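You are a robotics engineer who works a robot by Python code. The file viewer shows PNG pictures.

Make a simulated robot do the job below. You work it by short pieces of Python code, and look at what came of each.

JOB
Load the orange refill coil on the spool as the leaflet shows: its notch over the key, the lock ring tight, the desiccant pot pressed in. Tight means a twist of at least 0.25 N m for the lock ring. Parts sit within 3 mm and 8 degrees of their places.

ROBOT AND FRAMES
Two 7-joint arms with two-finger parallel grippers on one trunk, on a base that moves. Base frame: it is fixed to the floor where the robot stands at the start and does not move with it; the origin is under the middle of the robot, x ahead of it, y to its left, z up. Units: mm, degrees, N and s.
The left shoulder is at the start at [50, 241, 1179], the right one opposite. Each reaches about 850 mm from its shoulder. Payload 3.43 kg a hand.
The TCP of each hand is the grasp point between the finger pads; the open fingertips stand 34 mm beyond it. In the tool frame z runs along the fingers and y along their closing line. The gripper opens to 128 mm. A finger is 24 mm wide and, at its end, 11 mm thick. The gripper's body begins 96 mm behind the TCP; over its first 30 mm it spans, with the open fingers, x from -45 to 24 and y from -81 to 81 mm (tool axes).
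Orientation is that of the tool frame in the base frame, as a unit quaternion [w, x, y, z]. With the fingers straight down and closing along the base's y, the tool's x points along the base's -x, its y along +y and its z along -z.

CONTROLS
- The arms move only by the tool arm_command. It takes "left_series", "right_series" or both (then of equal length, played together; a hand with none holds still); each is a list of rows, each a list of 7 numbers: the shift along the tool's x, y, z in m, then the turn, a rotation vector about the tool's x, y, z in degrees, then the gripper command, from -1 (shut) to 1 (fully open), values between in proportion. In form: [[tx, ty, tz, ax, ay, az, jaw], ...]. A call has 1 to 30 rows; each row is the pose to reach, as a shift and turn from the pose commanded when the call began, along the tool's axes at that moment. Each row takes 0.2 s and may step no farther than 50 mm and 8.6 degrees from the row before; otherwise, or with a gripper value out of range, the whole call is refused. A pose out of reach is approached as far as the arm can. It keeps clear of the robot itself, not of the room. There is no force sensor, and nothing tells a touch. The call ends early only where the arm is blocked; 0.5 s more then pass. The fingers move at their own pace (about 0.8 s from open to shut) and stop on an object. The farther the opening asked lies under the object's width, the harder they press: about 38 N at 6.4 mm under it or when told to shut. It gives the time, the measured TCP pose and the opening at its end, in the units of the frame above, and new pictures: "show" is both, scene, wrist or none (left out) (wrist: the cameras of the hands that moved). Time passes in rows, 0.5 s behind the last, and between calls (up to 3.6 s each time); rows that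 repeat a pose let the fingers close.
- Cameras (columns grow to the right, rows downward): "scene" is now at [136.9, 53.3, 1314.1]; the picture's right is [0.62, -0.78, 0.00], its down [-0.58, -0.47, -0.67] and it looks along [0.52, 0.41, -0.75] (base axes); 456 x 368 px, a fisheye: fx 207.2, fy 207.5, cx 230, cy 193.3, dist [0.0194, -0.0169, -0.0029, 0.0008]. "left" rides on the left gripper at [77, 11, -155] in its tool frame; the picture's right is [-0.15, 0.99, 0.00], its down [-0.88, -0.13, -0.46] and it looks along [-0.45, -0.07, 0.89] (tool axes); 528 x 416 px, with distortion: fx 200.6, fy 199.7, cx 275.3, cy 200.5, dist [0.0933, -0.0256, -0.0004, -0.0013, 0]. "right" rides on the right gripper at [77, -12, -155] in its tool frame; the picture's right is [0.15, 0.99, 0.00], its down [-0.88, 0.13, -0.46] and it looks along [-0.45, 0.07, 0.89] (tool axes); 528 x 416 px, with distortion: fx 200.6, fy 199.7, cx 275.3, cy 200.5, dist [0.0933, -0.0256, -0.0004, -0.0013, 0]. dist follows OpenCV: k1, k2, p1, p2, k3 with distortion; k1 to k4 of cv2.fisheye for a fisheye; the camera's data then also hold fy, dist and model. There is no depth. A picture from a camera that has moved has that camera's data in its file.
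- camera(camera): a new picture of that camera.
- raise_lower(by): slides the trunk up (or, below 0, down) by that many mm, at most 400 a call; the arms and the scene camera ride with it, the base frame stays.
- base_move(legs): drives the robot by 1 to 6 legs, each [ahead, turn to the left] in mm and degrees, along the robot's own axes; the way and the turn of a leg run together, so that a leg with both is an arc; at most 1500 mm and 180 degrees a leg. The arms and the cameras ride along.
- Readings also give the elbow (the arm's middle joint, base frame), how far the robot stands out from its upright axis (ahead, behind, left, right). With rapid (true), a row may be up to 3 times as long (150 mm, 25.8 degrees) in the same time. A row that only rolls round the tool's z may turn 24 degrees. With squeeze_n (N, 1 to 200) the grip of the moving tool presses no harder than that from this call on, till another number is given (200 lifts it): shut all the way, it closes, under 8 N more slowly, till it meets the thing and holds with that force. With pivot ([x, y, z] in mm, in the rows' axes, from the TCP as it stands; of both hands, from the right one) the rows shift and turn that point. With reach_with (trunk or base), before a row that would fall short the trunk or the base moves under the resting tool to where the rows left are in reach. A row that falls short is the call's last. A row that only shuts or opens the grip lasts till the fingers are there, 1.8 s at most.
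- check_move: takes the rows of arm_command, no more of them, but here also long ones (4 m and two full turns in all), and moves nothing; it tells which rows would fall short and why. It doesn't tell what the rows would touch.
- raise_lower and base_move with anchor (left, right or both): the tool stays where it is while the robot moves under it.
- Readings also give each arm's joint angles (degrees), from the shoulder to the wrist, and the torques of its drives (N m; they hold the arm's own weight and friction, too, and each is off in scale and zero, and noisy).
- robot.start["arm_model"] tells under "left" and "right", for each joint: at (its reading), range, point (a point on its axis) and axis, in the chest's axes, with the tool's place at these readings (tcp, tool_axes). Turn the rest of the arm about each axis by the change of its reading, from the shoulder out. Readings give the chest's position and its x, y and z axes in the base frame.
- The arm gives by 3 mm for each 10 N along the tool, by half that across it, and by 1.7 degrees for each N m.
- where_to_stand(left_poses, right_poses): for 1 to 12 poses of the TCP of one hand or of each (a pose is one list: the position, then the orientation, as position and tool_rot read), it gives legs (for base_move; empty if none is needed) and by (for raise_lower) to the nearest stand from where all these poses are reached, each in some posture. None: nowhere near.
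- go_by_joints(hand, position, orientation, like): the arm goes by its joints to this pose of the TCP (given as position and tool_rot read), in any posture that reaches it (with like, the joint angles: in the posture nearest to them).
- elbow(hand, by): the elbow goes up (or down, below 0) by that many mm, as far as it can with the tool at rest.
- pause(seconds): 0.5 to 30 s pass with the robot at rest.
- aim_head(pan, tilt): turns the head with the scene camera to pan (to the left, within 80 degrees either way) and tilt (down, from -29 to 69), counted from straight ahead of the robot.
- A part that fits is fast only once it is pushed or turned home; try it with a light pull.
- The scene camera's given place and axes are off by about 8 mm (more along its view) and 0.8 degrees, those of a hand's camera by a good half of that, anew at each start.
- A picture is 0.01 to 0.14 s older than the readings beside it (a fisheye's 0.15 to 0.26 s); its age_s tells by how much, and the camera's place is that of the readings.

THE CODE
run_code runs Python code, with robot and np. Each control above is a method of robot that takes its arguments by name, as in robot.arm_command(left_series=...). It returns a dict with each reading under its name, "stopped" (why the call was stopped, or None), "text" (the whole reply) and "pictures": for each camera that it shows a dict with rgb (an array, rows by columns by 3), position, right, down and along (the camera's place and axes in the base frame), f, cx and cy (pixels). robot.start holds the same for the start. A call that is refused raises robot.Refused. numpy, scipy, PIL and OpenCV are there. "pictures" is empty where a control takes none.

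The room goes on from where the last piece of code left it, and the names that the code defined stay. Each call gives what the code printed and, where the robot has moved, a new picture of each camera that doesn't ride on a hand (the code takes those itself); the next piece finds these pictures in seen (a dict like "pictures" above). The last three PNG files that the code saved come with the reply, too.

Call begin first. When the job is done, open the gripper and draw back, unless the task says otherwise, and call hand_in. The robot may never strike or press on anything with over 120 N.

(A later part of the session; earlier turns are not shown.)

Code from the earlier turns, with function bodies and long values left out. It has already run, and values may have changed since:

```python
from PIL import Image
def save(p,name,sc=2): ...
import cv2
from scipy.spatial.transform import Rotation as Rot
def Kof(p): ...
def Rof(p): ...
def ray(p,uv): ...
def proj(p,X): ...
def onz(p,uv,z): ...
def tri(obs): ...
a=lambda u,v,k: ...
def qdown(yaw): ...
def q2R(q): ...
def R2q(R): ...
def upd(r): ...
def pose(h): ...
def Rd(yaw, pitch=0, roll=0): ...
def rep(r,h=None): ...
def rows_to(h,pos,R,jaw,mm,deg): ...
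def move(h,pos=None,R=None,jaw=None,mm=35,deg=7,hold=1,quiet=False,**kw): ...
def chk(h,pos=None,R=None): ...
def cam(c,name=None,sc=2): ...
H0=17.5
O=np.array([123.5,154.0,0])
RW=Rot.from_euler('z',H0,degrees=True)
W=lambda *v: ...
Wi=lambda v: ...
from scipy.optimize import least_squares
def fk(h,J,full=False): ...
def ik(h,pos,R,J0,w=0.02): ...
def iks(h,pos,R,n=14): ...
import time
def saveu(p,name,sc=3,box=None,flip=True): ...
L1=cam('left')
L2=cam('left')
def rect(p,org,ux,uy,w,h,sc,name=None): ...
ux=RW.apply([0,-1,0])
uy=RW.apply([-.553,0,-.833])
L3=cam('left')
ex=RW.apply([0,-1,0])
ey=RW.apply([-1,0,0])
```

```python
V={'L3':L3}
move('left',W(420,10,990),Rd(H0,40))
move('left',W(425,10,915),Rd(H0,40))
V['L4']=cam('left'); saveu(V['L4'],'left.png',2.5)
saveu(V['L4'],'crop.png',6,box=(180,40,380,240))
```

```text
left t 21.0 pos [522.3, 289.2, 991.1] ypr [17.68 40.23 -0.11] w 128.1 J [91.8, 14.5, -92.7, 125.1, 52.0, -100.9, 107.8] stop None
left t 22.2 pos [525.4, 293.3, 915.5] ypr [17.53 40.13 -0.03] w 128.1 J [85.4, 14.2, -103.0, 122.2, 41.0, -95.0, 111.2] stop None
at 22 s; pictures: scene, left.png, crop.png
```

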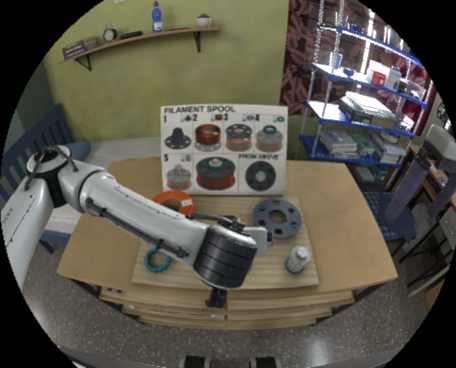

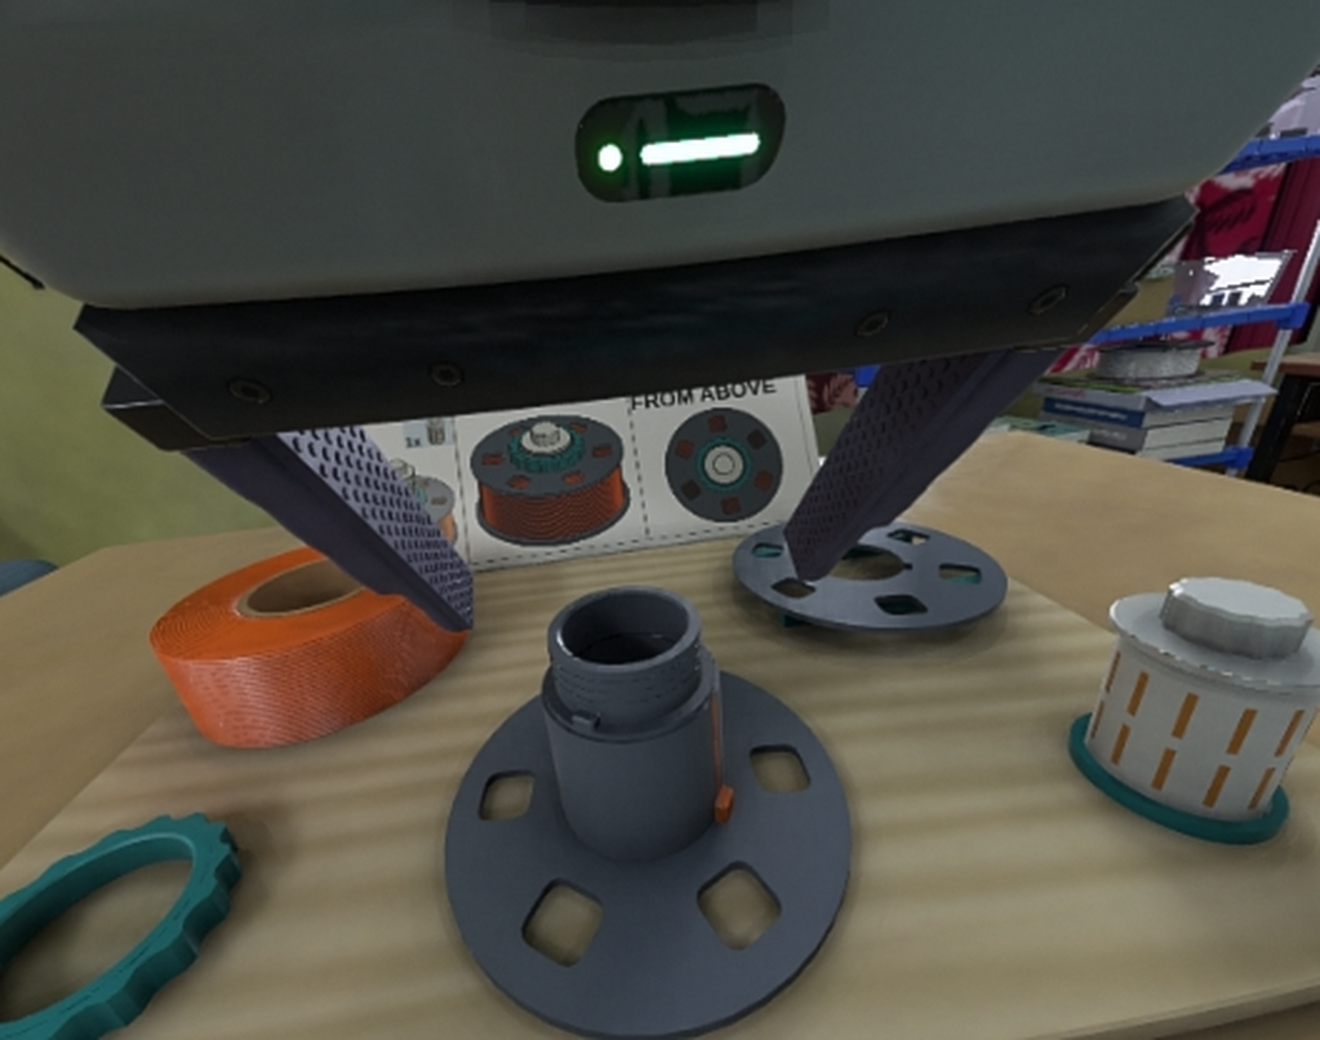

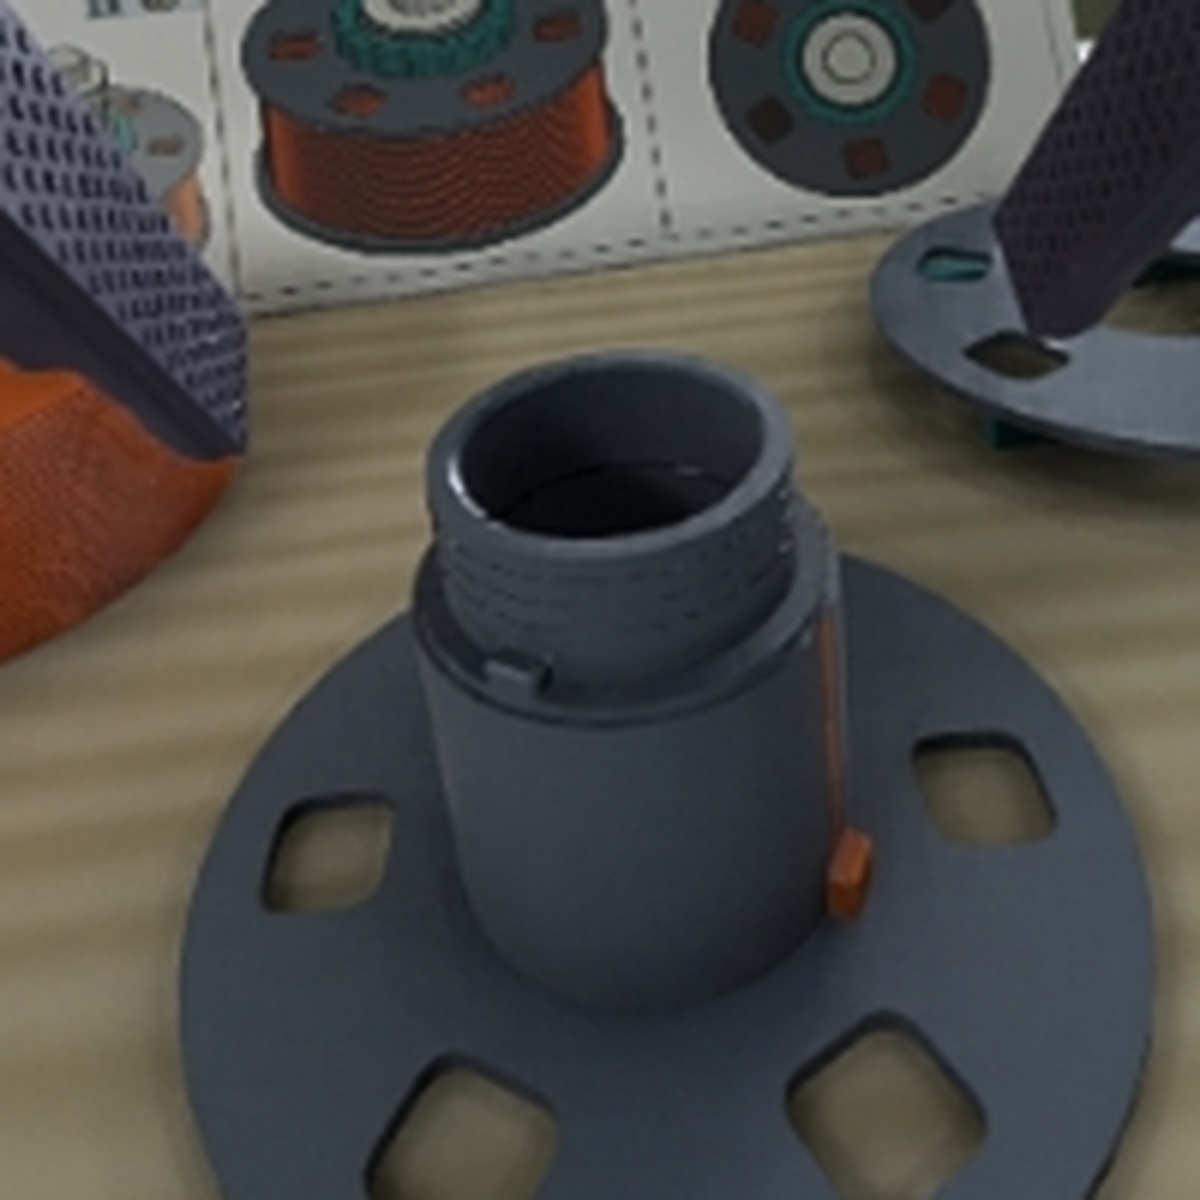

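```python
def shot(c,key):
    p=cam(c); p=dict(p); p['tcp'],p['Rt']=pose(c); p['hand']=c; V[key]=p; return p
r=robot.camera(camera='left'); print(list(r.keys()))
shot('left','L4')
move('left',W(420,10,990),Rd(H0,30),quiet=True)
move('left',W(440,10,975),Rd(H0,0)); shot('left','a0')
move('left',W(410,50,975),Rd(H0+70,0)); shot('left','a1')
move('left',W(420,10,975),Rd(H0,0),quiet=True)
move('left',W(410,-20,975),Rd(H0-90,0)); shot('left','a2')
move('left',W(380,10,975),Rd(H0-175,0)); shot('left','a3')
def sheet(keys,name,sc=1.5,cols=2,box=None):
    ims=[]
    for k in keys:
        im=Image.fromarray(V[k]['rgb'])
        if box: im=im.crop(box)
        ims.append(im.resize((int(im.width*sc),int(im.height*sc)),Image.LANCZOS))
    w,h=ims[0].size; rows=(len(ims)+cols-1)//cols; S=Image.new('RGB',(w*cols,h*rows))
    for i,im in enumerate(ims): S.paste(im,(w*(i%cols),h*(i//cols)))
    S.save(name)
sheet(['a0','a1','a2','a3'],'sheet.png',1.6,box=(0,0,528,290))
```

```text
['stopped', 'text', 'taken', 'pictures']
left t 25.0 pos [539.9, 295.2, 975.6] ypr [17.25 -0.    0.  ] w 128.1 J [86.9, 13.9, -80.3, 91.7, 87.3, -99.1, 77.1] stop None
left t 27.5 pos [499.9, 326.1, 975.3] ypr [88.06  0.   -0.16] w 128.1 J [87.1, 22.7, -79.8, 103.9, 89.3, -99.3, 151.6] stop None
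left t 33.1 pos [520.6, 258.1, 976.0] ypr [-72.85   0.12   0.23] w 128.1 J [89.0, 9.9, -81.0, 94.0, 89.5, -98.8, -6.4] stop None
left t 36.3 pos [481.3, 278.3, 975.3] ypr [-157.4    -0.2     0.16] w 128.1 J [88.5, 16.1, -80.4, 104.9, 90.9, -99.2, -86.0] stop None
at 36 s; pictures: scene, sheet.png
```

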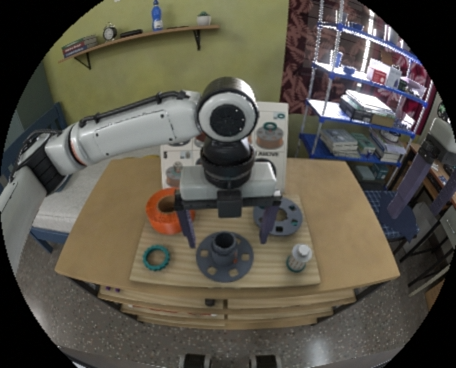

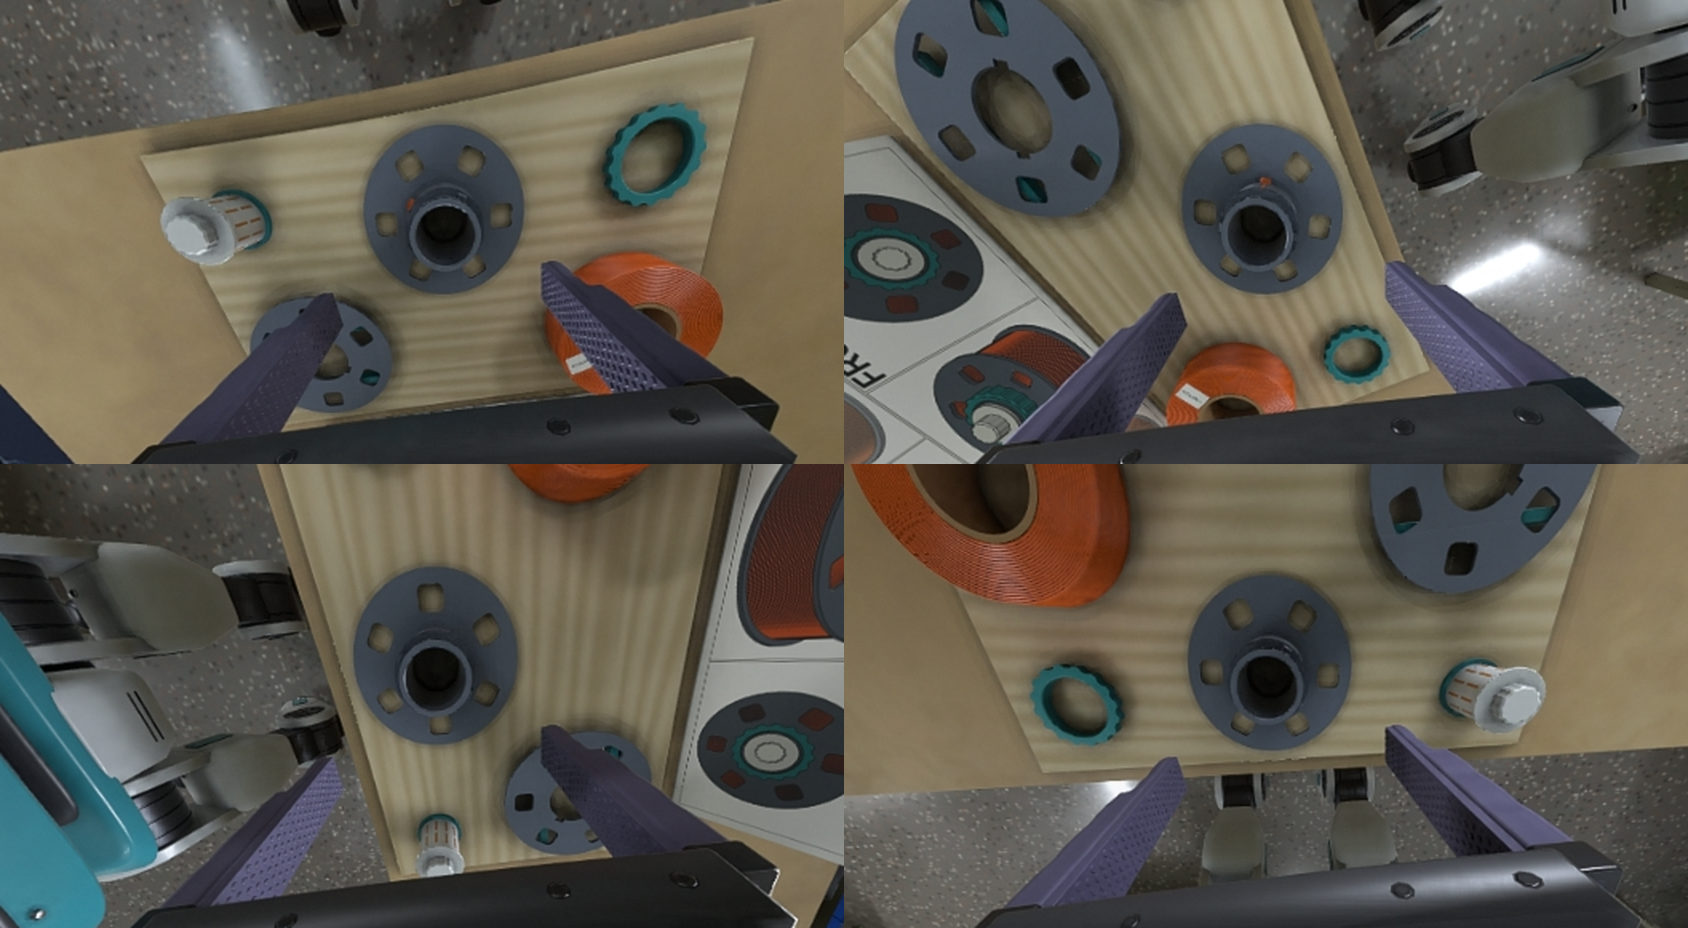

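```python
move('left',W(400,60,990),Rd(H0-90,0),quiet=True)
move('left',W(430,185,960),Rd(H0,0)); shot('left','r0')
move('left',W(500,165,990),Rd(H0,0),quiet=True)
move('left',W(570,165,975),Rd(H0,0)); shot('left','c0')
move('left',W(536,205,975),Rd(H0+90,0)); shot('left','c1')
sheet(['r0','c0','c1'],'sheet.png',1.6,box=(0,0,528,290))
from PIL import ImageDraw
def top(p,c,z,size=170,sc=4,circ=(),grid=10):
    im=rect(p,W(c[0],c[1],z),ex,ey,size,size,sc); im=Image.fromarray(im); d=ImageDraw.Draw(im)
    m=size*sc/2
    d.line([m-8,m,m+8,m],fill=(255,255,0)); d.line([m,m-8,m,m+8],fill=(255,255,0))
    for r_ in circ:
        for t in np.arange(0,360,5):
            x=m+r_*sc*np.cos(np.radians(t)); y=m+r_*sc*np.sin(np.radians(t)); d.ellipse([x-.7,y-.7,x+.7,y+.7],fill=(255,255,0) if t%30 else (255,0,0))
    return im
def tile(ims,name,cols=2):
    w,h=ims[0].size; rows=(len(ims)+cols-1)//cols; S=Image.new('RGB',(w*cols,h*rows))
    for i,im in enumerate(ims): S.paste(im,(w*(i%cols),h*(i//cols)))
    S.save(name)
tile([top(V[k],(410,9),830,160,3,circ=[70]) for k in ['a0','a1','a2','a3','L4','r0']],'t.png',3)
```

```text
left t 42.3 pos [478.7, 461.3, 959.2] ypr [17.72 -0.05 -0.34] w 128.1 J [86.4, 45.1, -80.0, 109.2, 90.2, -97.8, 64.1] stop None
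left t 44.5 pos [618.3, 481.8, 974.2] ypr [17.36  0.1  -0.13] w 128.1 J [89.0, 25.1, -80.4, 68.3, 85.9, -98.0, 42.8] stop None
left t 47.5 pos [573.3, 511.8, 975.6] ypr [107.82   0.28   0.2 ] w 128.1 J [86.7, 35.0, -77.7, 81.1, 85.6, -100.1, 135.7] stop None
at 47 s; pictures: scene, sheet.png, t.png
```

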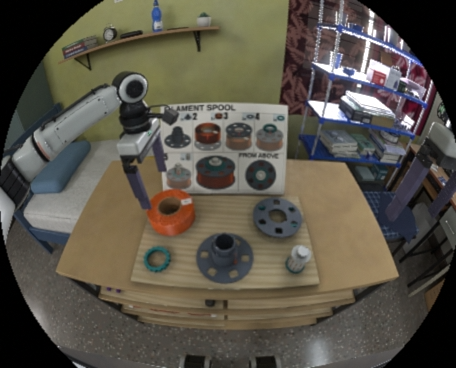

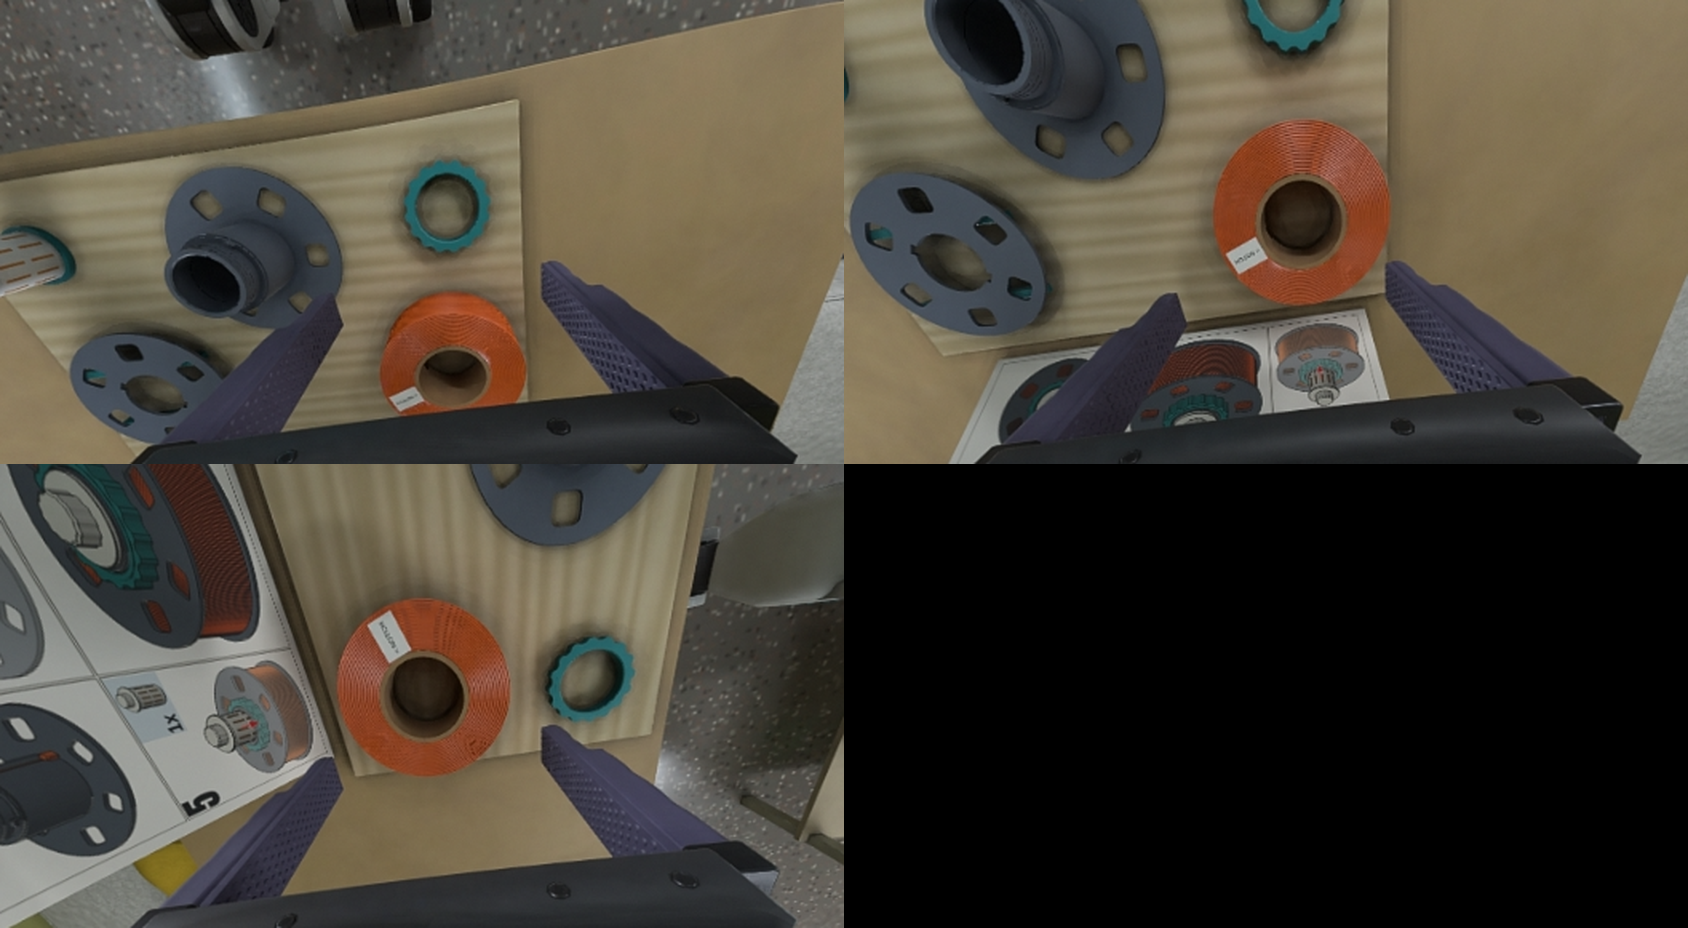

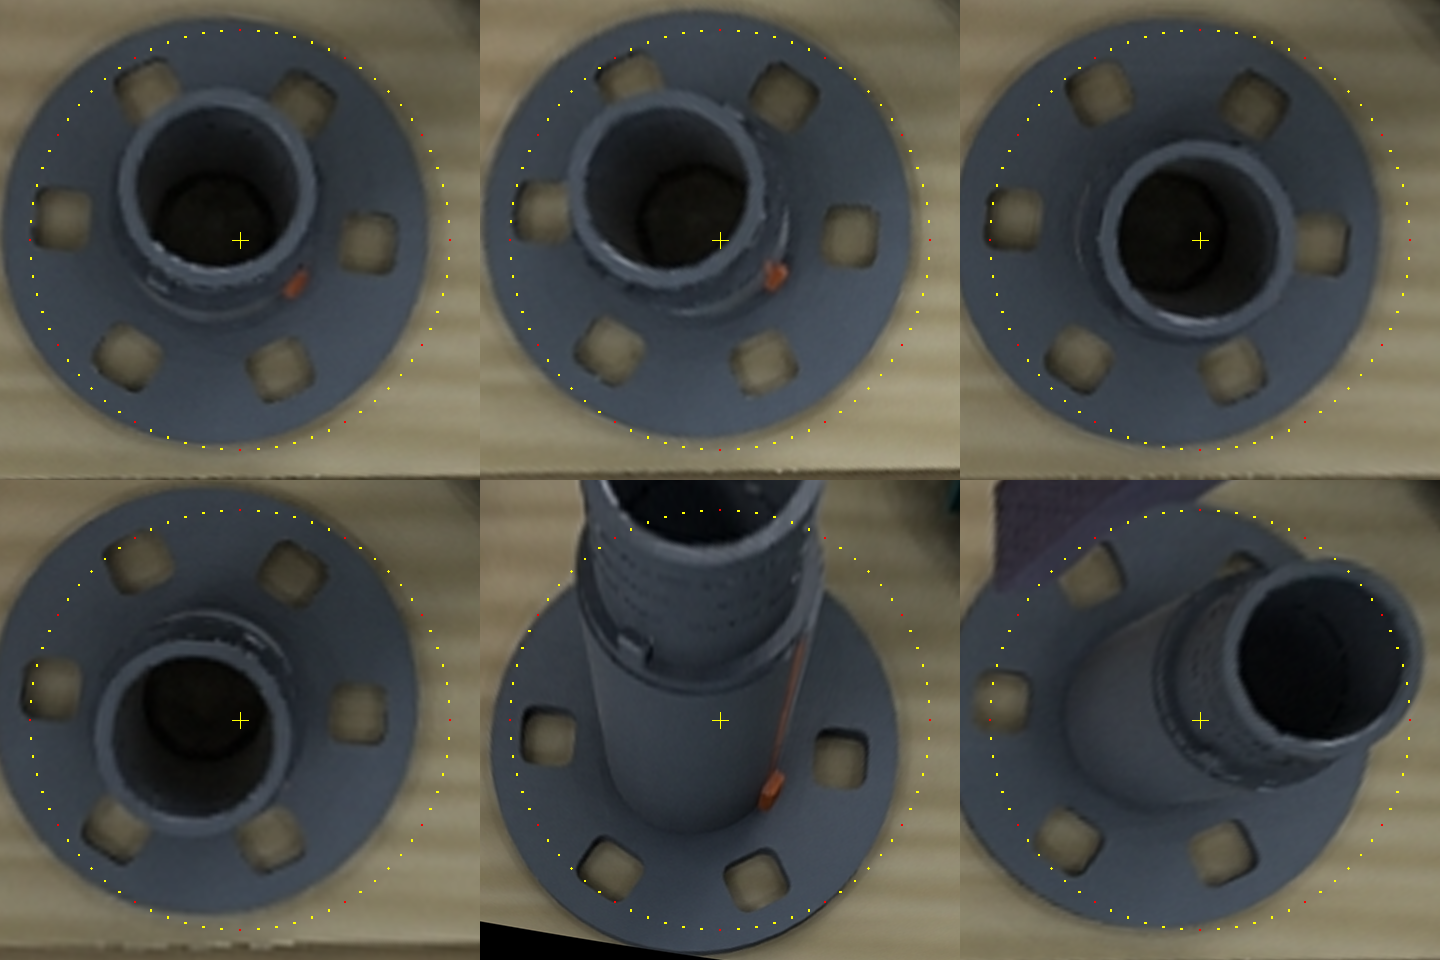

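```python
from scipy.ndimage import map_coordinates, gaussian_filter1d
CAL={'left':np.zeros(6),'right':np.zeros(6)}
def cor(p,c=None):
    # camera with mount correction: shift (tool axes) and turn (tool axes)
    if 'hand' not in p: return p
    c=CAL[p['hand']] if c is None else c
    Rt=p['Rt']; dR=Rot.from_rotvec(Rt.apply(c[3:]),degrees=True)
    q=dict(p); q['position']=p['position']+Rt.apply(c[:3])
    for k in('right','down','along'): q[k]=dR.apply(p[k])
    q.pop('hand'); return q
CH={'rb':lambda a:a[...,0]-a[...,2],'lum':lambda a:a.mean(-1),'rg':lambda a:a[...,0]-a[...,1],'g':lambda a:a[...,1],'b':lambda a:a[...,2]}
def circ3(c,r,th):
    P=np.stack([c[0]+r*np.cos(th),c[1]+r*np.sin(th),c[2]+0*r*th],-1); return O+RW.apply(P.reshape(-1,3))
def edges(p,C,ch,sign,win=4,n=90,thr=3,side=None):
    q=cor(p); img=CH[ch](p['rgb'].astype(float)); th=np.arange(n)*2*np.pi/n; dr=np.arange(-win-1,win+1.01,.2)
    P=circ3(C,(C[3]+dr)[None,:]+0*th[:,None],th[:,None]+0*dr[None,:]); uv=proj(q,P).reshape(n,len(dr),2)
    pr=map_coordinates(img,[uv[...,1],uv[...,0]],order=3,mode='nearest'); g=sign*gaussian_filter1d(pr,2,axis=1,order=1)*5
    out=[]; cw=Wi(q['position'])
    for i in range(n):
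        if uv[i,:,0].min()<2 or uv[i,:,0].max()>p['rgb'].shape[1]-3 or uv[i,:,1].min()<2 or uv[i,:,1].max()>p['rgb'].shape[0]-3: continue
        if side is not None:
            pt=np.array(C[:2])+C[3]*np.array([np.cos(th[i]),np.sin(th[i])]); f=np.dot(cw[:2]-pt,[np.cos(th[i]),np.sin(th[i])])/(cw[2]-C[2])
            if side*f>0.03: continue
        j=5+np.argmax(g[i,5:-5])
        if g[i,j]>thr and 5<j<len(dr)-6: out.append(uv[i,j])
    return np.array(out).reshape(-1,2)
def resid(p,c,C,uv):
    q=cor(p,c); d=ray(q,uv).reshape(-1,3); o=q['position']; t=(C[2]-o[2])/d[:,2]; P=Wi(o+d*t[:,None])
    e=P[:,:2]-C[:2]; r=np.linalg.norm(e,axis=1); nrm=np.c_[e/r[:,None],0*r]; dw=RW.inv().apply(d)
    tang=np.c_[-nrm[:,1],nrm[:,0],0*r]; m=np.cross(tang,dw); m/=np.linalg.norm(m,axis=1)[:,None]
    return (r-C[3])*np.abs((m*nrm).sum(1))
CI={ # name: [X,Y,z,r], channel, sign(outward), side, views
 'base':[[415,18,820,73],'rb',1,None,['a0','a1','a2','a3','L3','L4','r0','c0','c1']],
 'hubin':[[415,18,905,19],'lum',1,None,['a0','a1','a2','a3','L3','L4','r0','c0']],
}
def show(name,keys=None,size=None,sc=None,fn='t.png',cols=3):
    C=CI[name][0]; keys=keys or CI[name][4]; size=size or 2*C[3]+30; sc=sc or 440/size
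    tile([top(cor(V[k]),C[:2],C[2],size,sc,circ=[C[3]]) for k in keys],fn,cols)
show('base');show('hubin',fn='t2.png')
```

```text
at 47 s; pictures: t.png, t2.png
```

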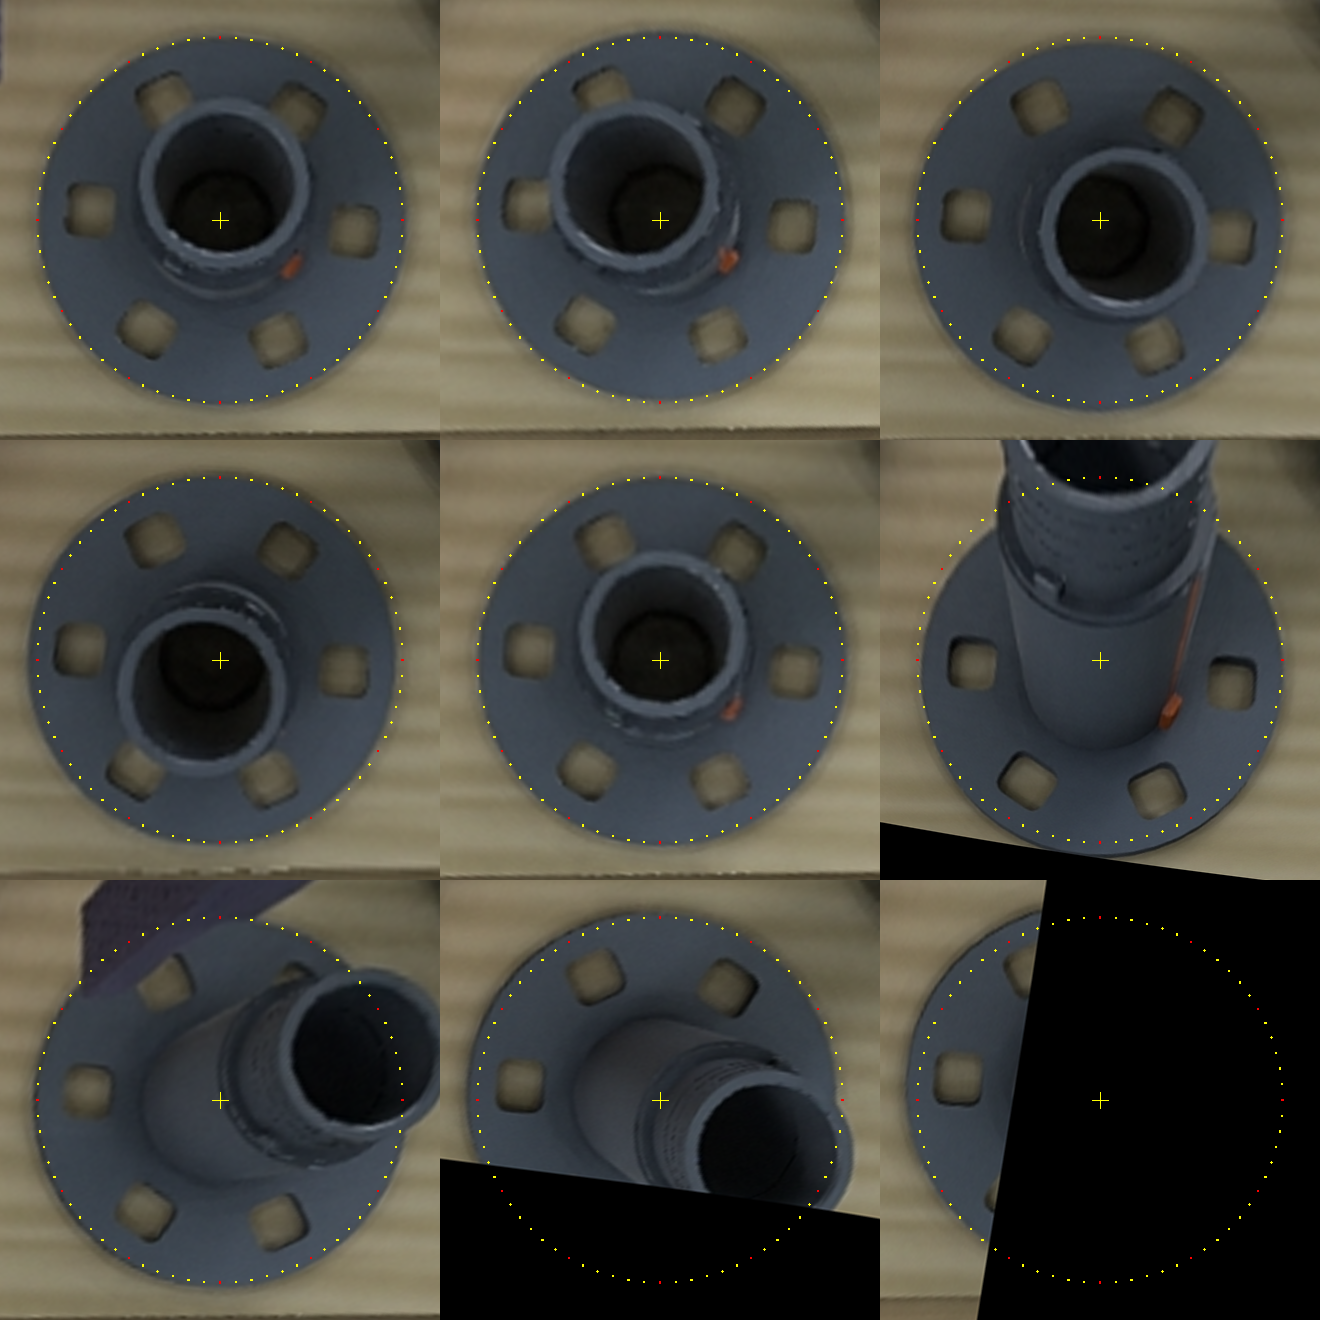

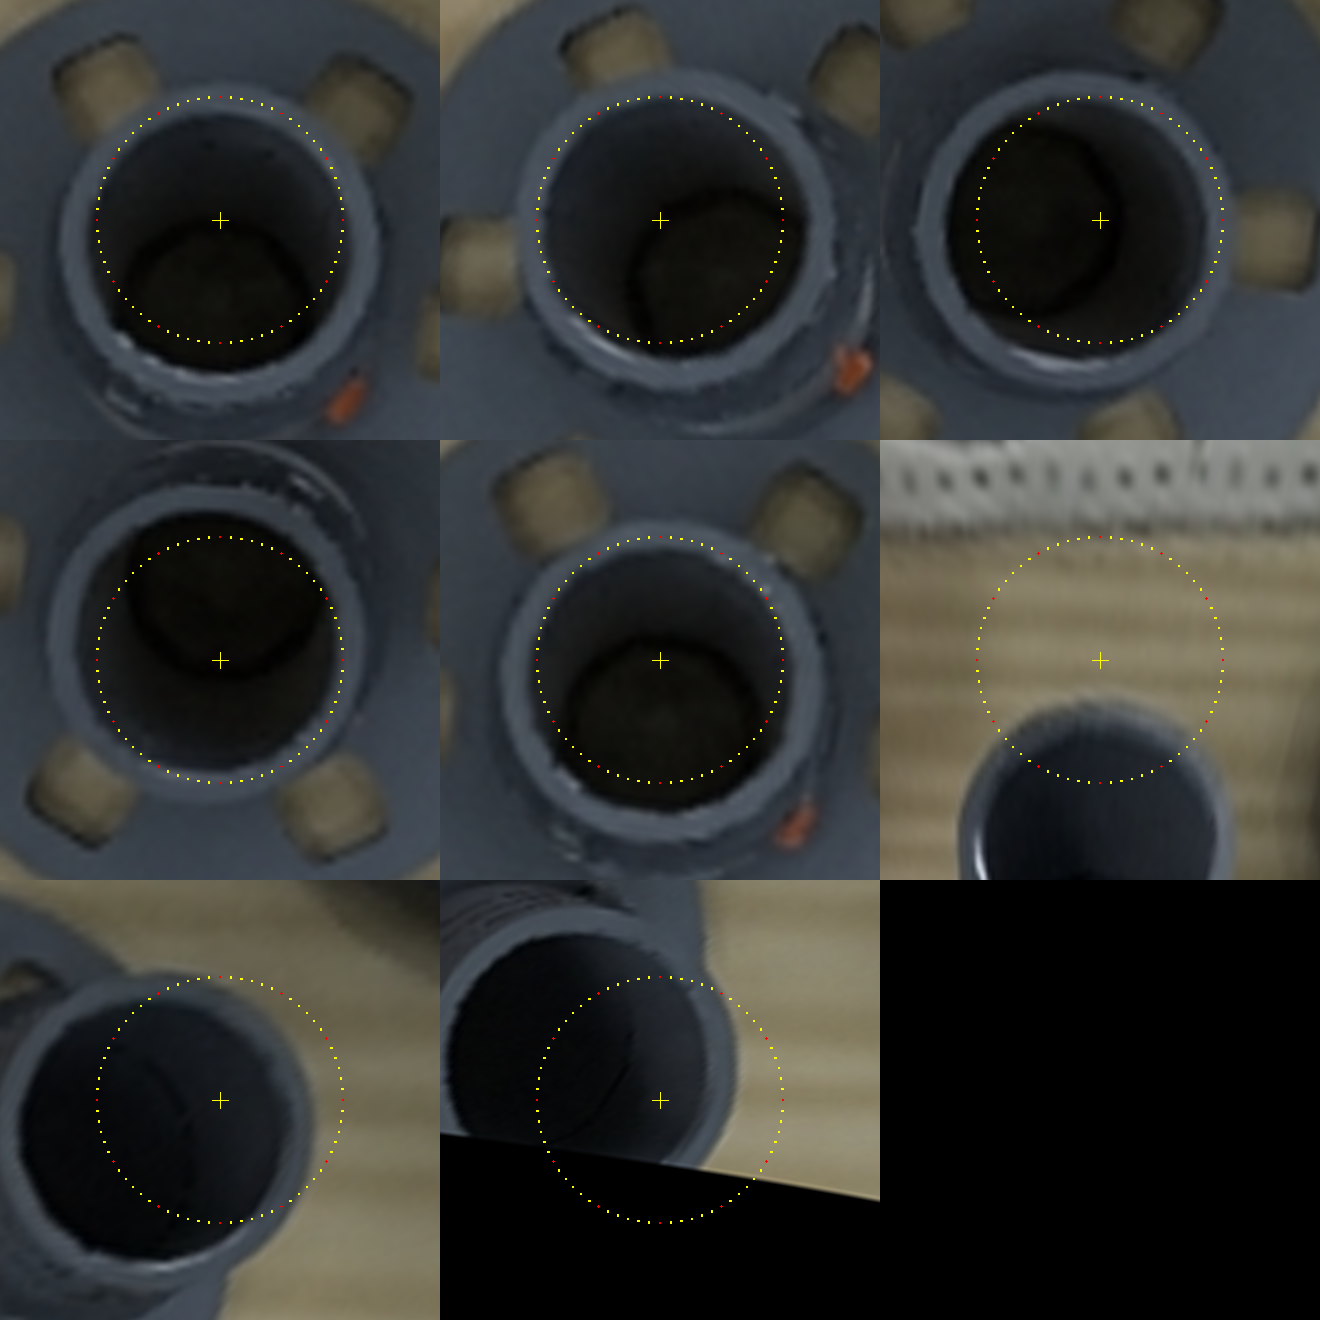

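```python
def fit(names,cal=('left',),win=(6,4,3,2),verbose=True,fix={}):
    for w in win:
        obs=[]
        for nme in names:
            C,ch,sg,side,keys=CI[nme]
            for k in keys:
                uv=edges(V[k],np.array(C,float),ch,sg,w,side=side,thr=2)
                if len(uv)>3: obs.append((nme,k,uv))
        x0=np.r_[np.concatenate([CI[n][0] for n in names]),np.concatenate([CAL[h] for h in cal]) if cal else []].astype(float)
        def f(x,per=False):
            cc={h:CAL[h] for h in CAL}
            for i,h in enumerate(cal): cc[h]=x[4*len(names)+6*i:][:6]
            out=[resid(V[k],cc.get(V[k].get('hand')),x[4*names.index(n):][:4],uv) for n,k,uv in obs]
            if per: return out
            pri=[cc[h]/np.array([4,4,4,.5,.5,.5])*1.0 for h in cal]
            for (n,j),v in fix.items(): pri.append([50*(x[4*names.index(n)+j]-v)])
            return np.concatenate(out+pri)
        o=least_squares(f,x0,loss='soft_l1',f_scale=.4,max_nfev=15)
        for i,n in enumerate(names): CI[n][0]=o.x[4*i:4*i+4]
        for i,h in enumerate(cal): CAL[h]=o.x[4*len(names)+6*i:][:6]
    if verbose:
        per=f(o.x,True)
        for n in names: print(n,np.array(CI[n][0]),' '.join('%s:%d/%.2f'%(k,len(uv),np.median(np.abs(e))) for (nn,k,uv),e in zip(obs,per) if nn==n))
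        print(CAL)
CI['hubin'][0]=[415,18,892,21]; CI['base'][0]=[415,18,816,74]
t0=time.time(); fit(['base','hubin']); print(time.time()-t0)
show('base');show('hubin',fn='t2.png')
```

```text
base [415.02  19.04 813.59  74.93] a0:90/0.57 a1:90/0.21 a2:90/0.21 a3:90/0.19 L3:80/1.24 L4:64/0.22 r0:62/0.47 c0:46/1.16 c1:32/0.33
hubin [414.95  18.96 887.54  21.81] a0:90/0.64 a1:90/0.14 a2:90/0.15 a3:90/0.23 L3:90/0.83 L4:89/0.29 r0:89/0.20 c0:21/1.10
{'left': array([-2.61, -0.03,  0.78, -0.43,  0.59, -0.2 ]), 'right': array([0., 0., 0., 0., 0., 0.])}
3.7078754901885986
at 47 s; pictures: t.png, t2.png
```

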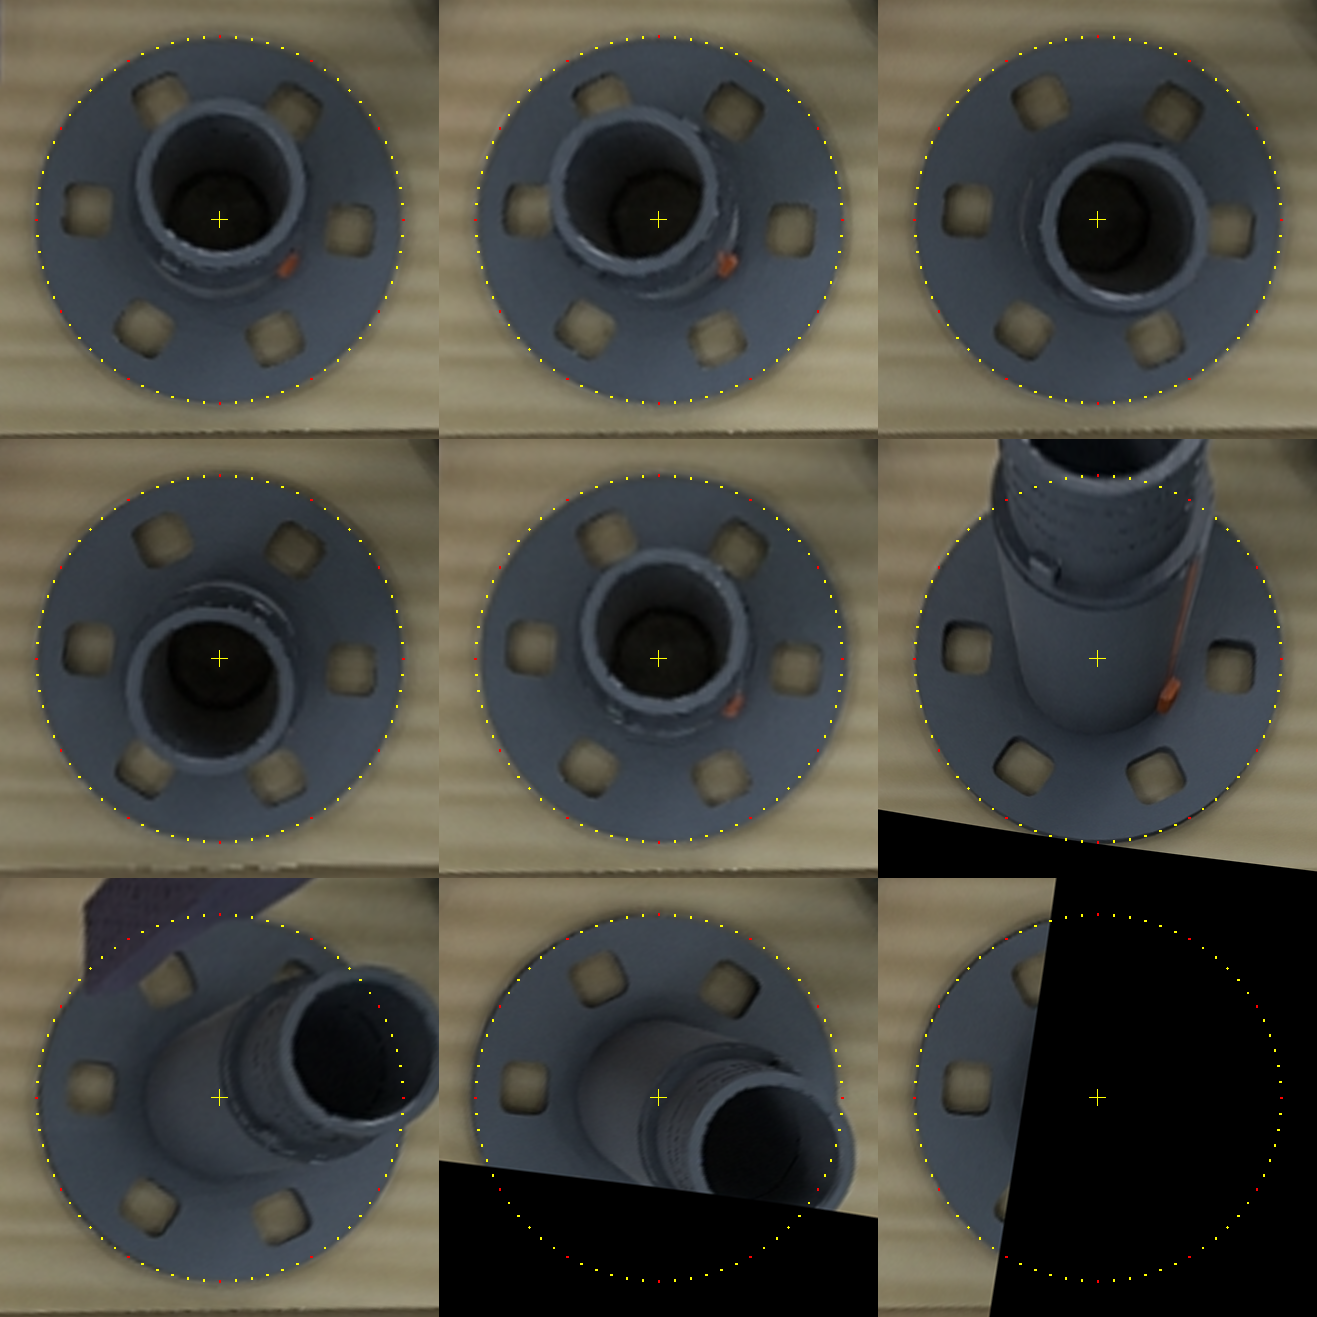

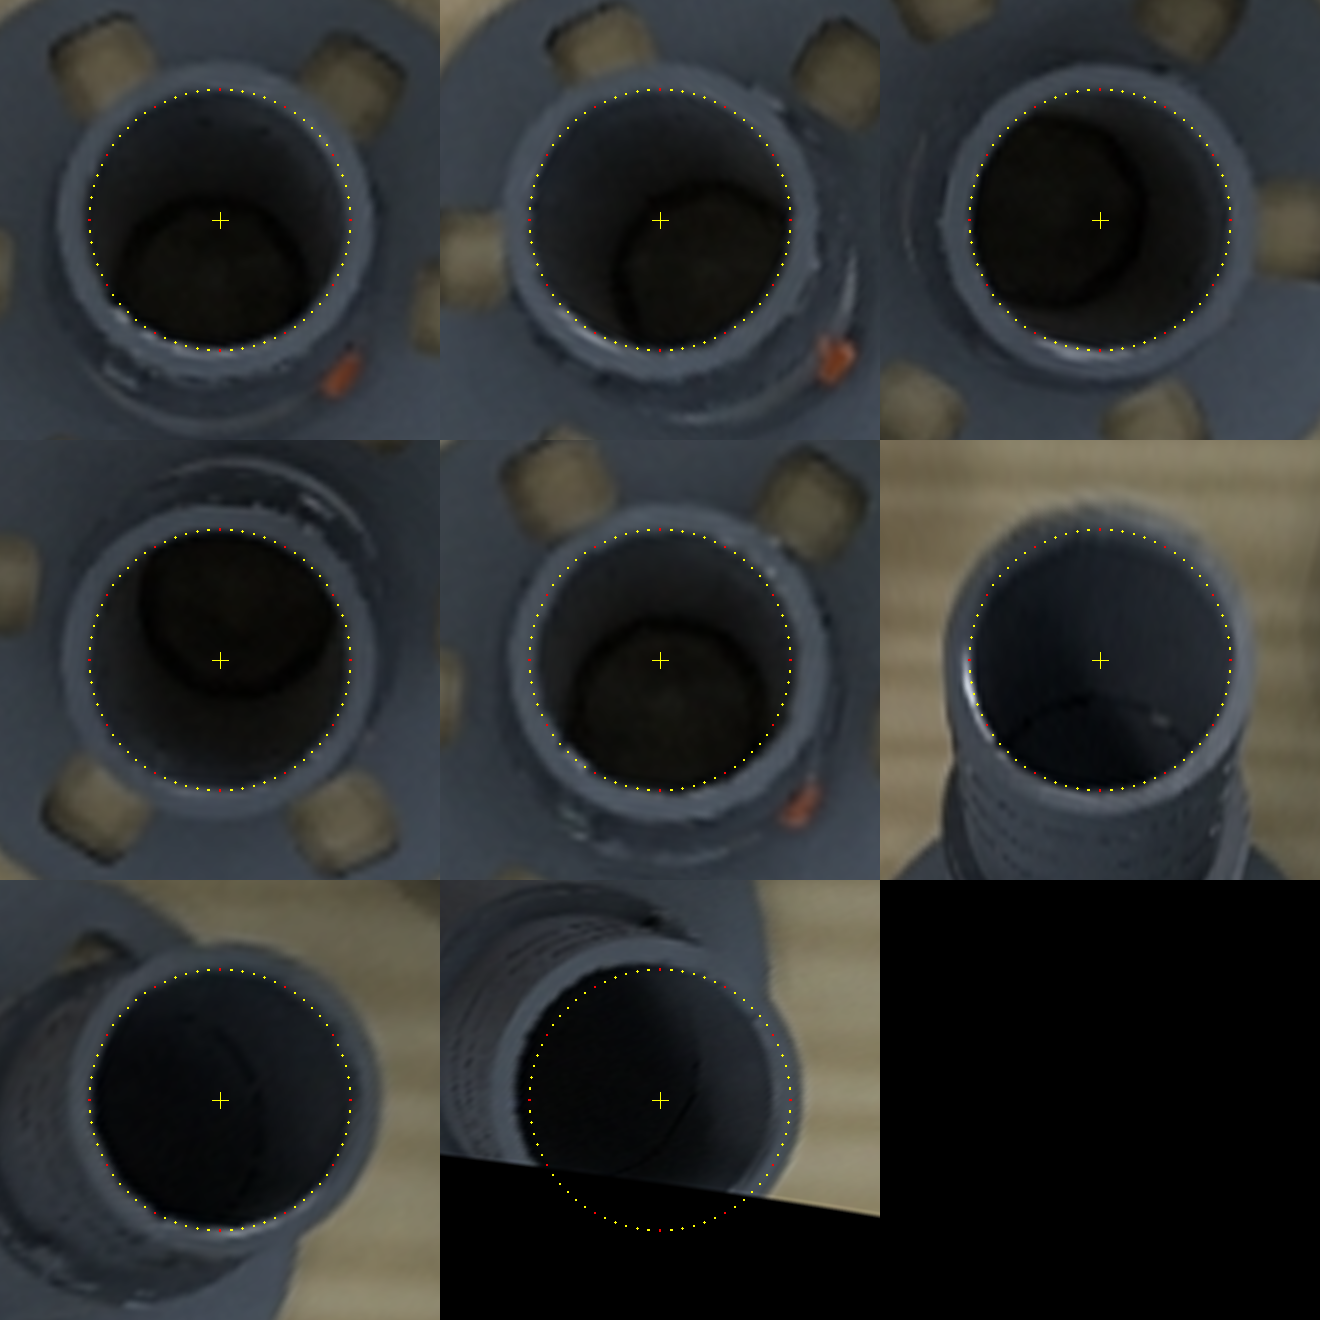

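```python
CI['coil']=[[536,172,862,59],'rg',-1,1,['c0','c1','r0','a0','a1','a3']]
CI['core']=[[536,172,862,30],'lum',1,None,['c0','c1','r0']]
CI['ringin']=[[398,195,826,26],'rg',-1,-1,['r0','a0','a1','a3','c1','L3']]
CI['fl']=[[550,-145,830,75],'rb',1,None,['a1','c0','r0','a3','a0','L4']]
show('coil');show('ringin',fn='t2.png',size=90);show('fl',fn='t3.png')
```

```text
at 47 s; pictures: t.png, t2.png, t3.png
```

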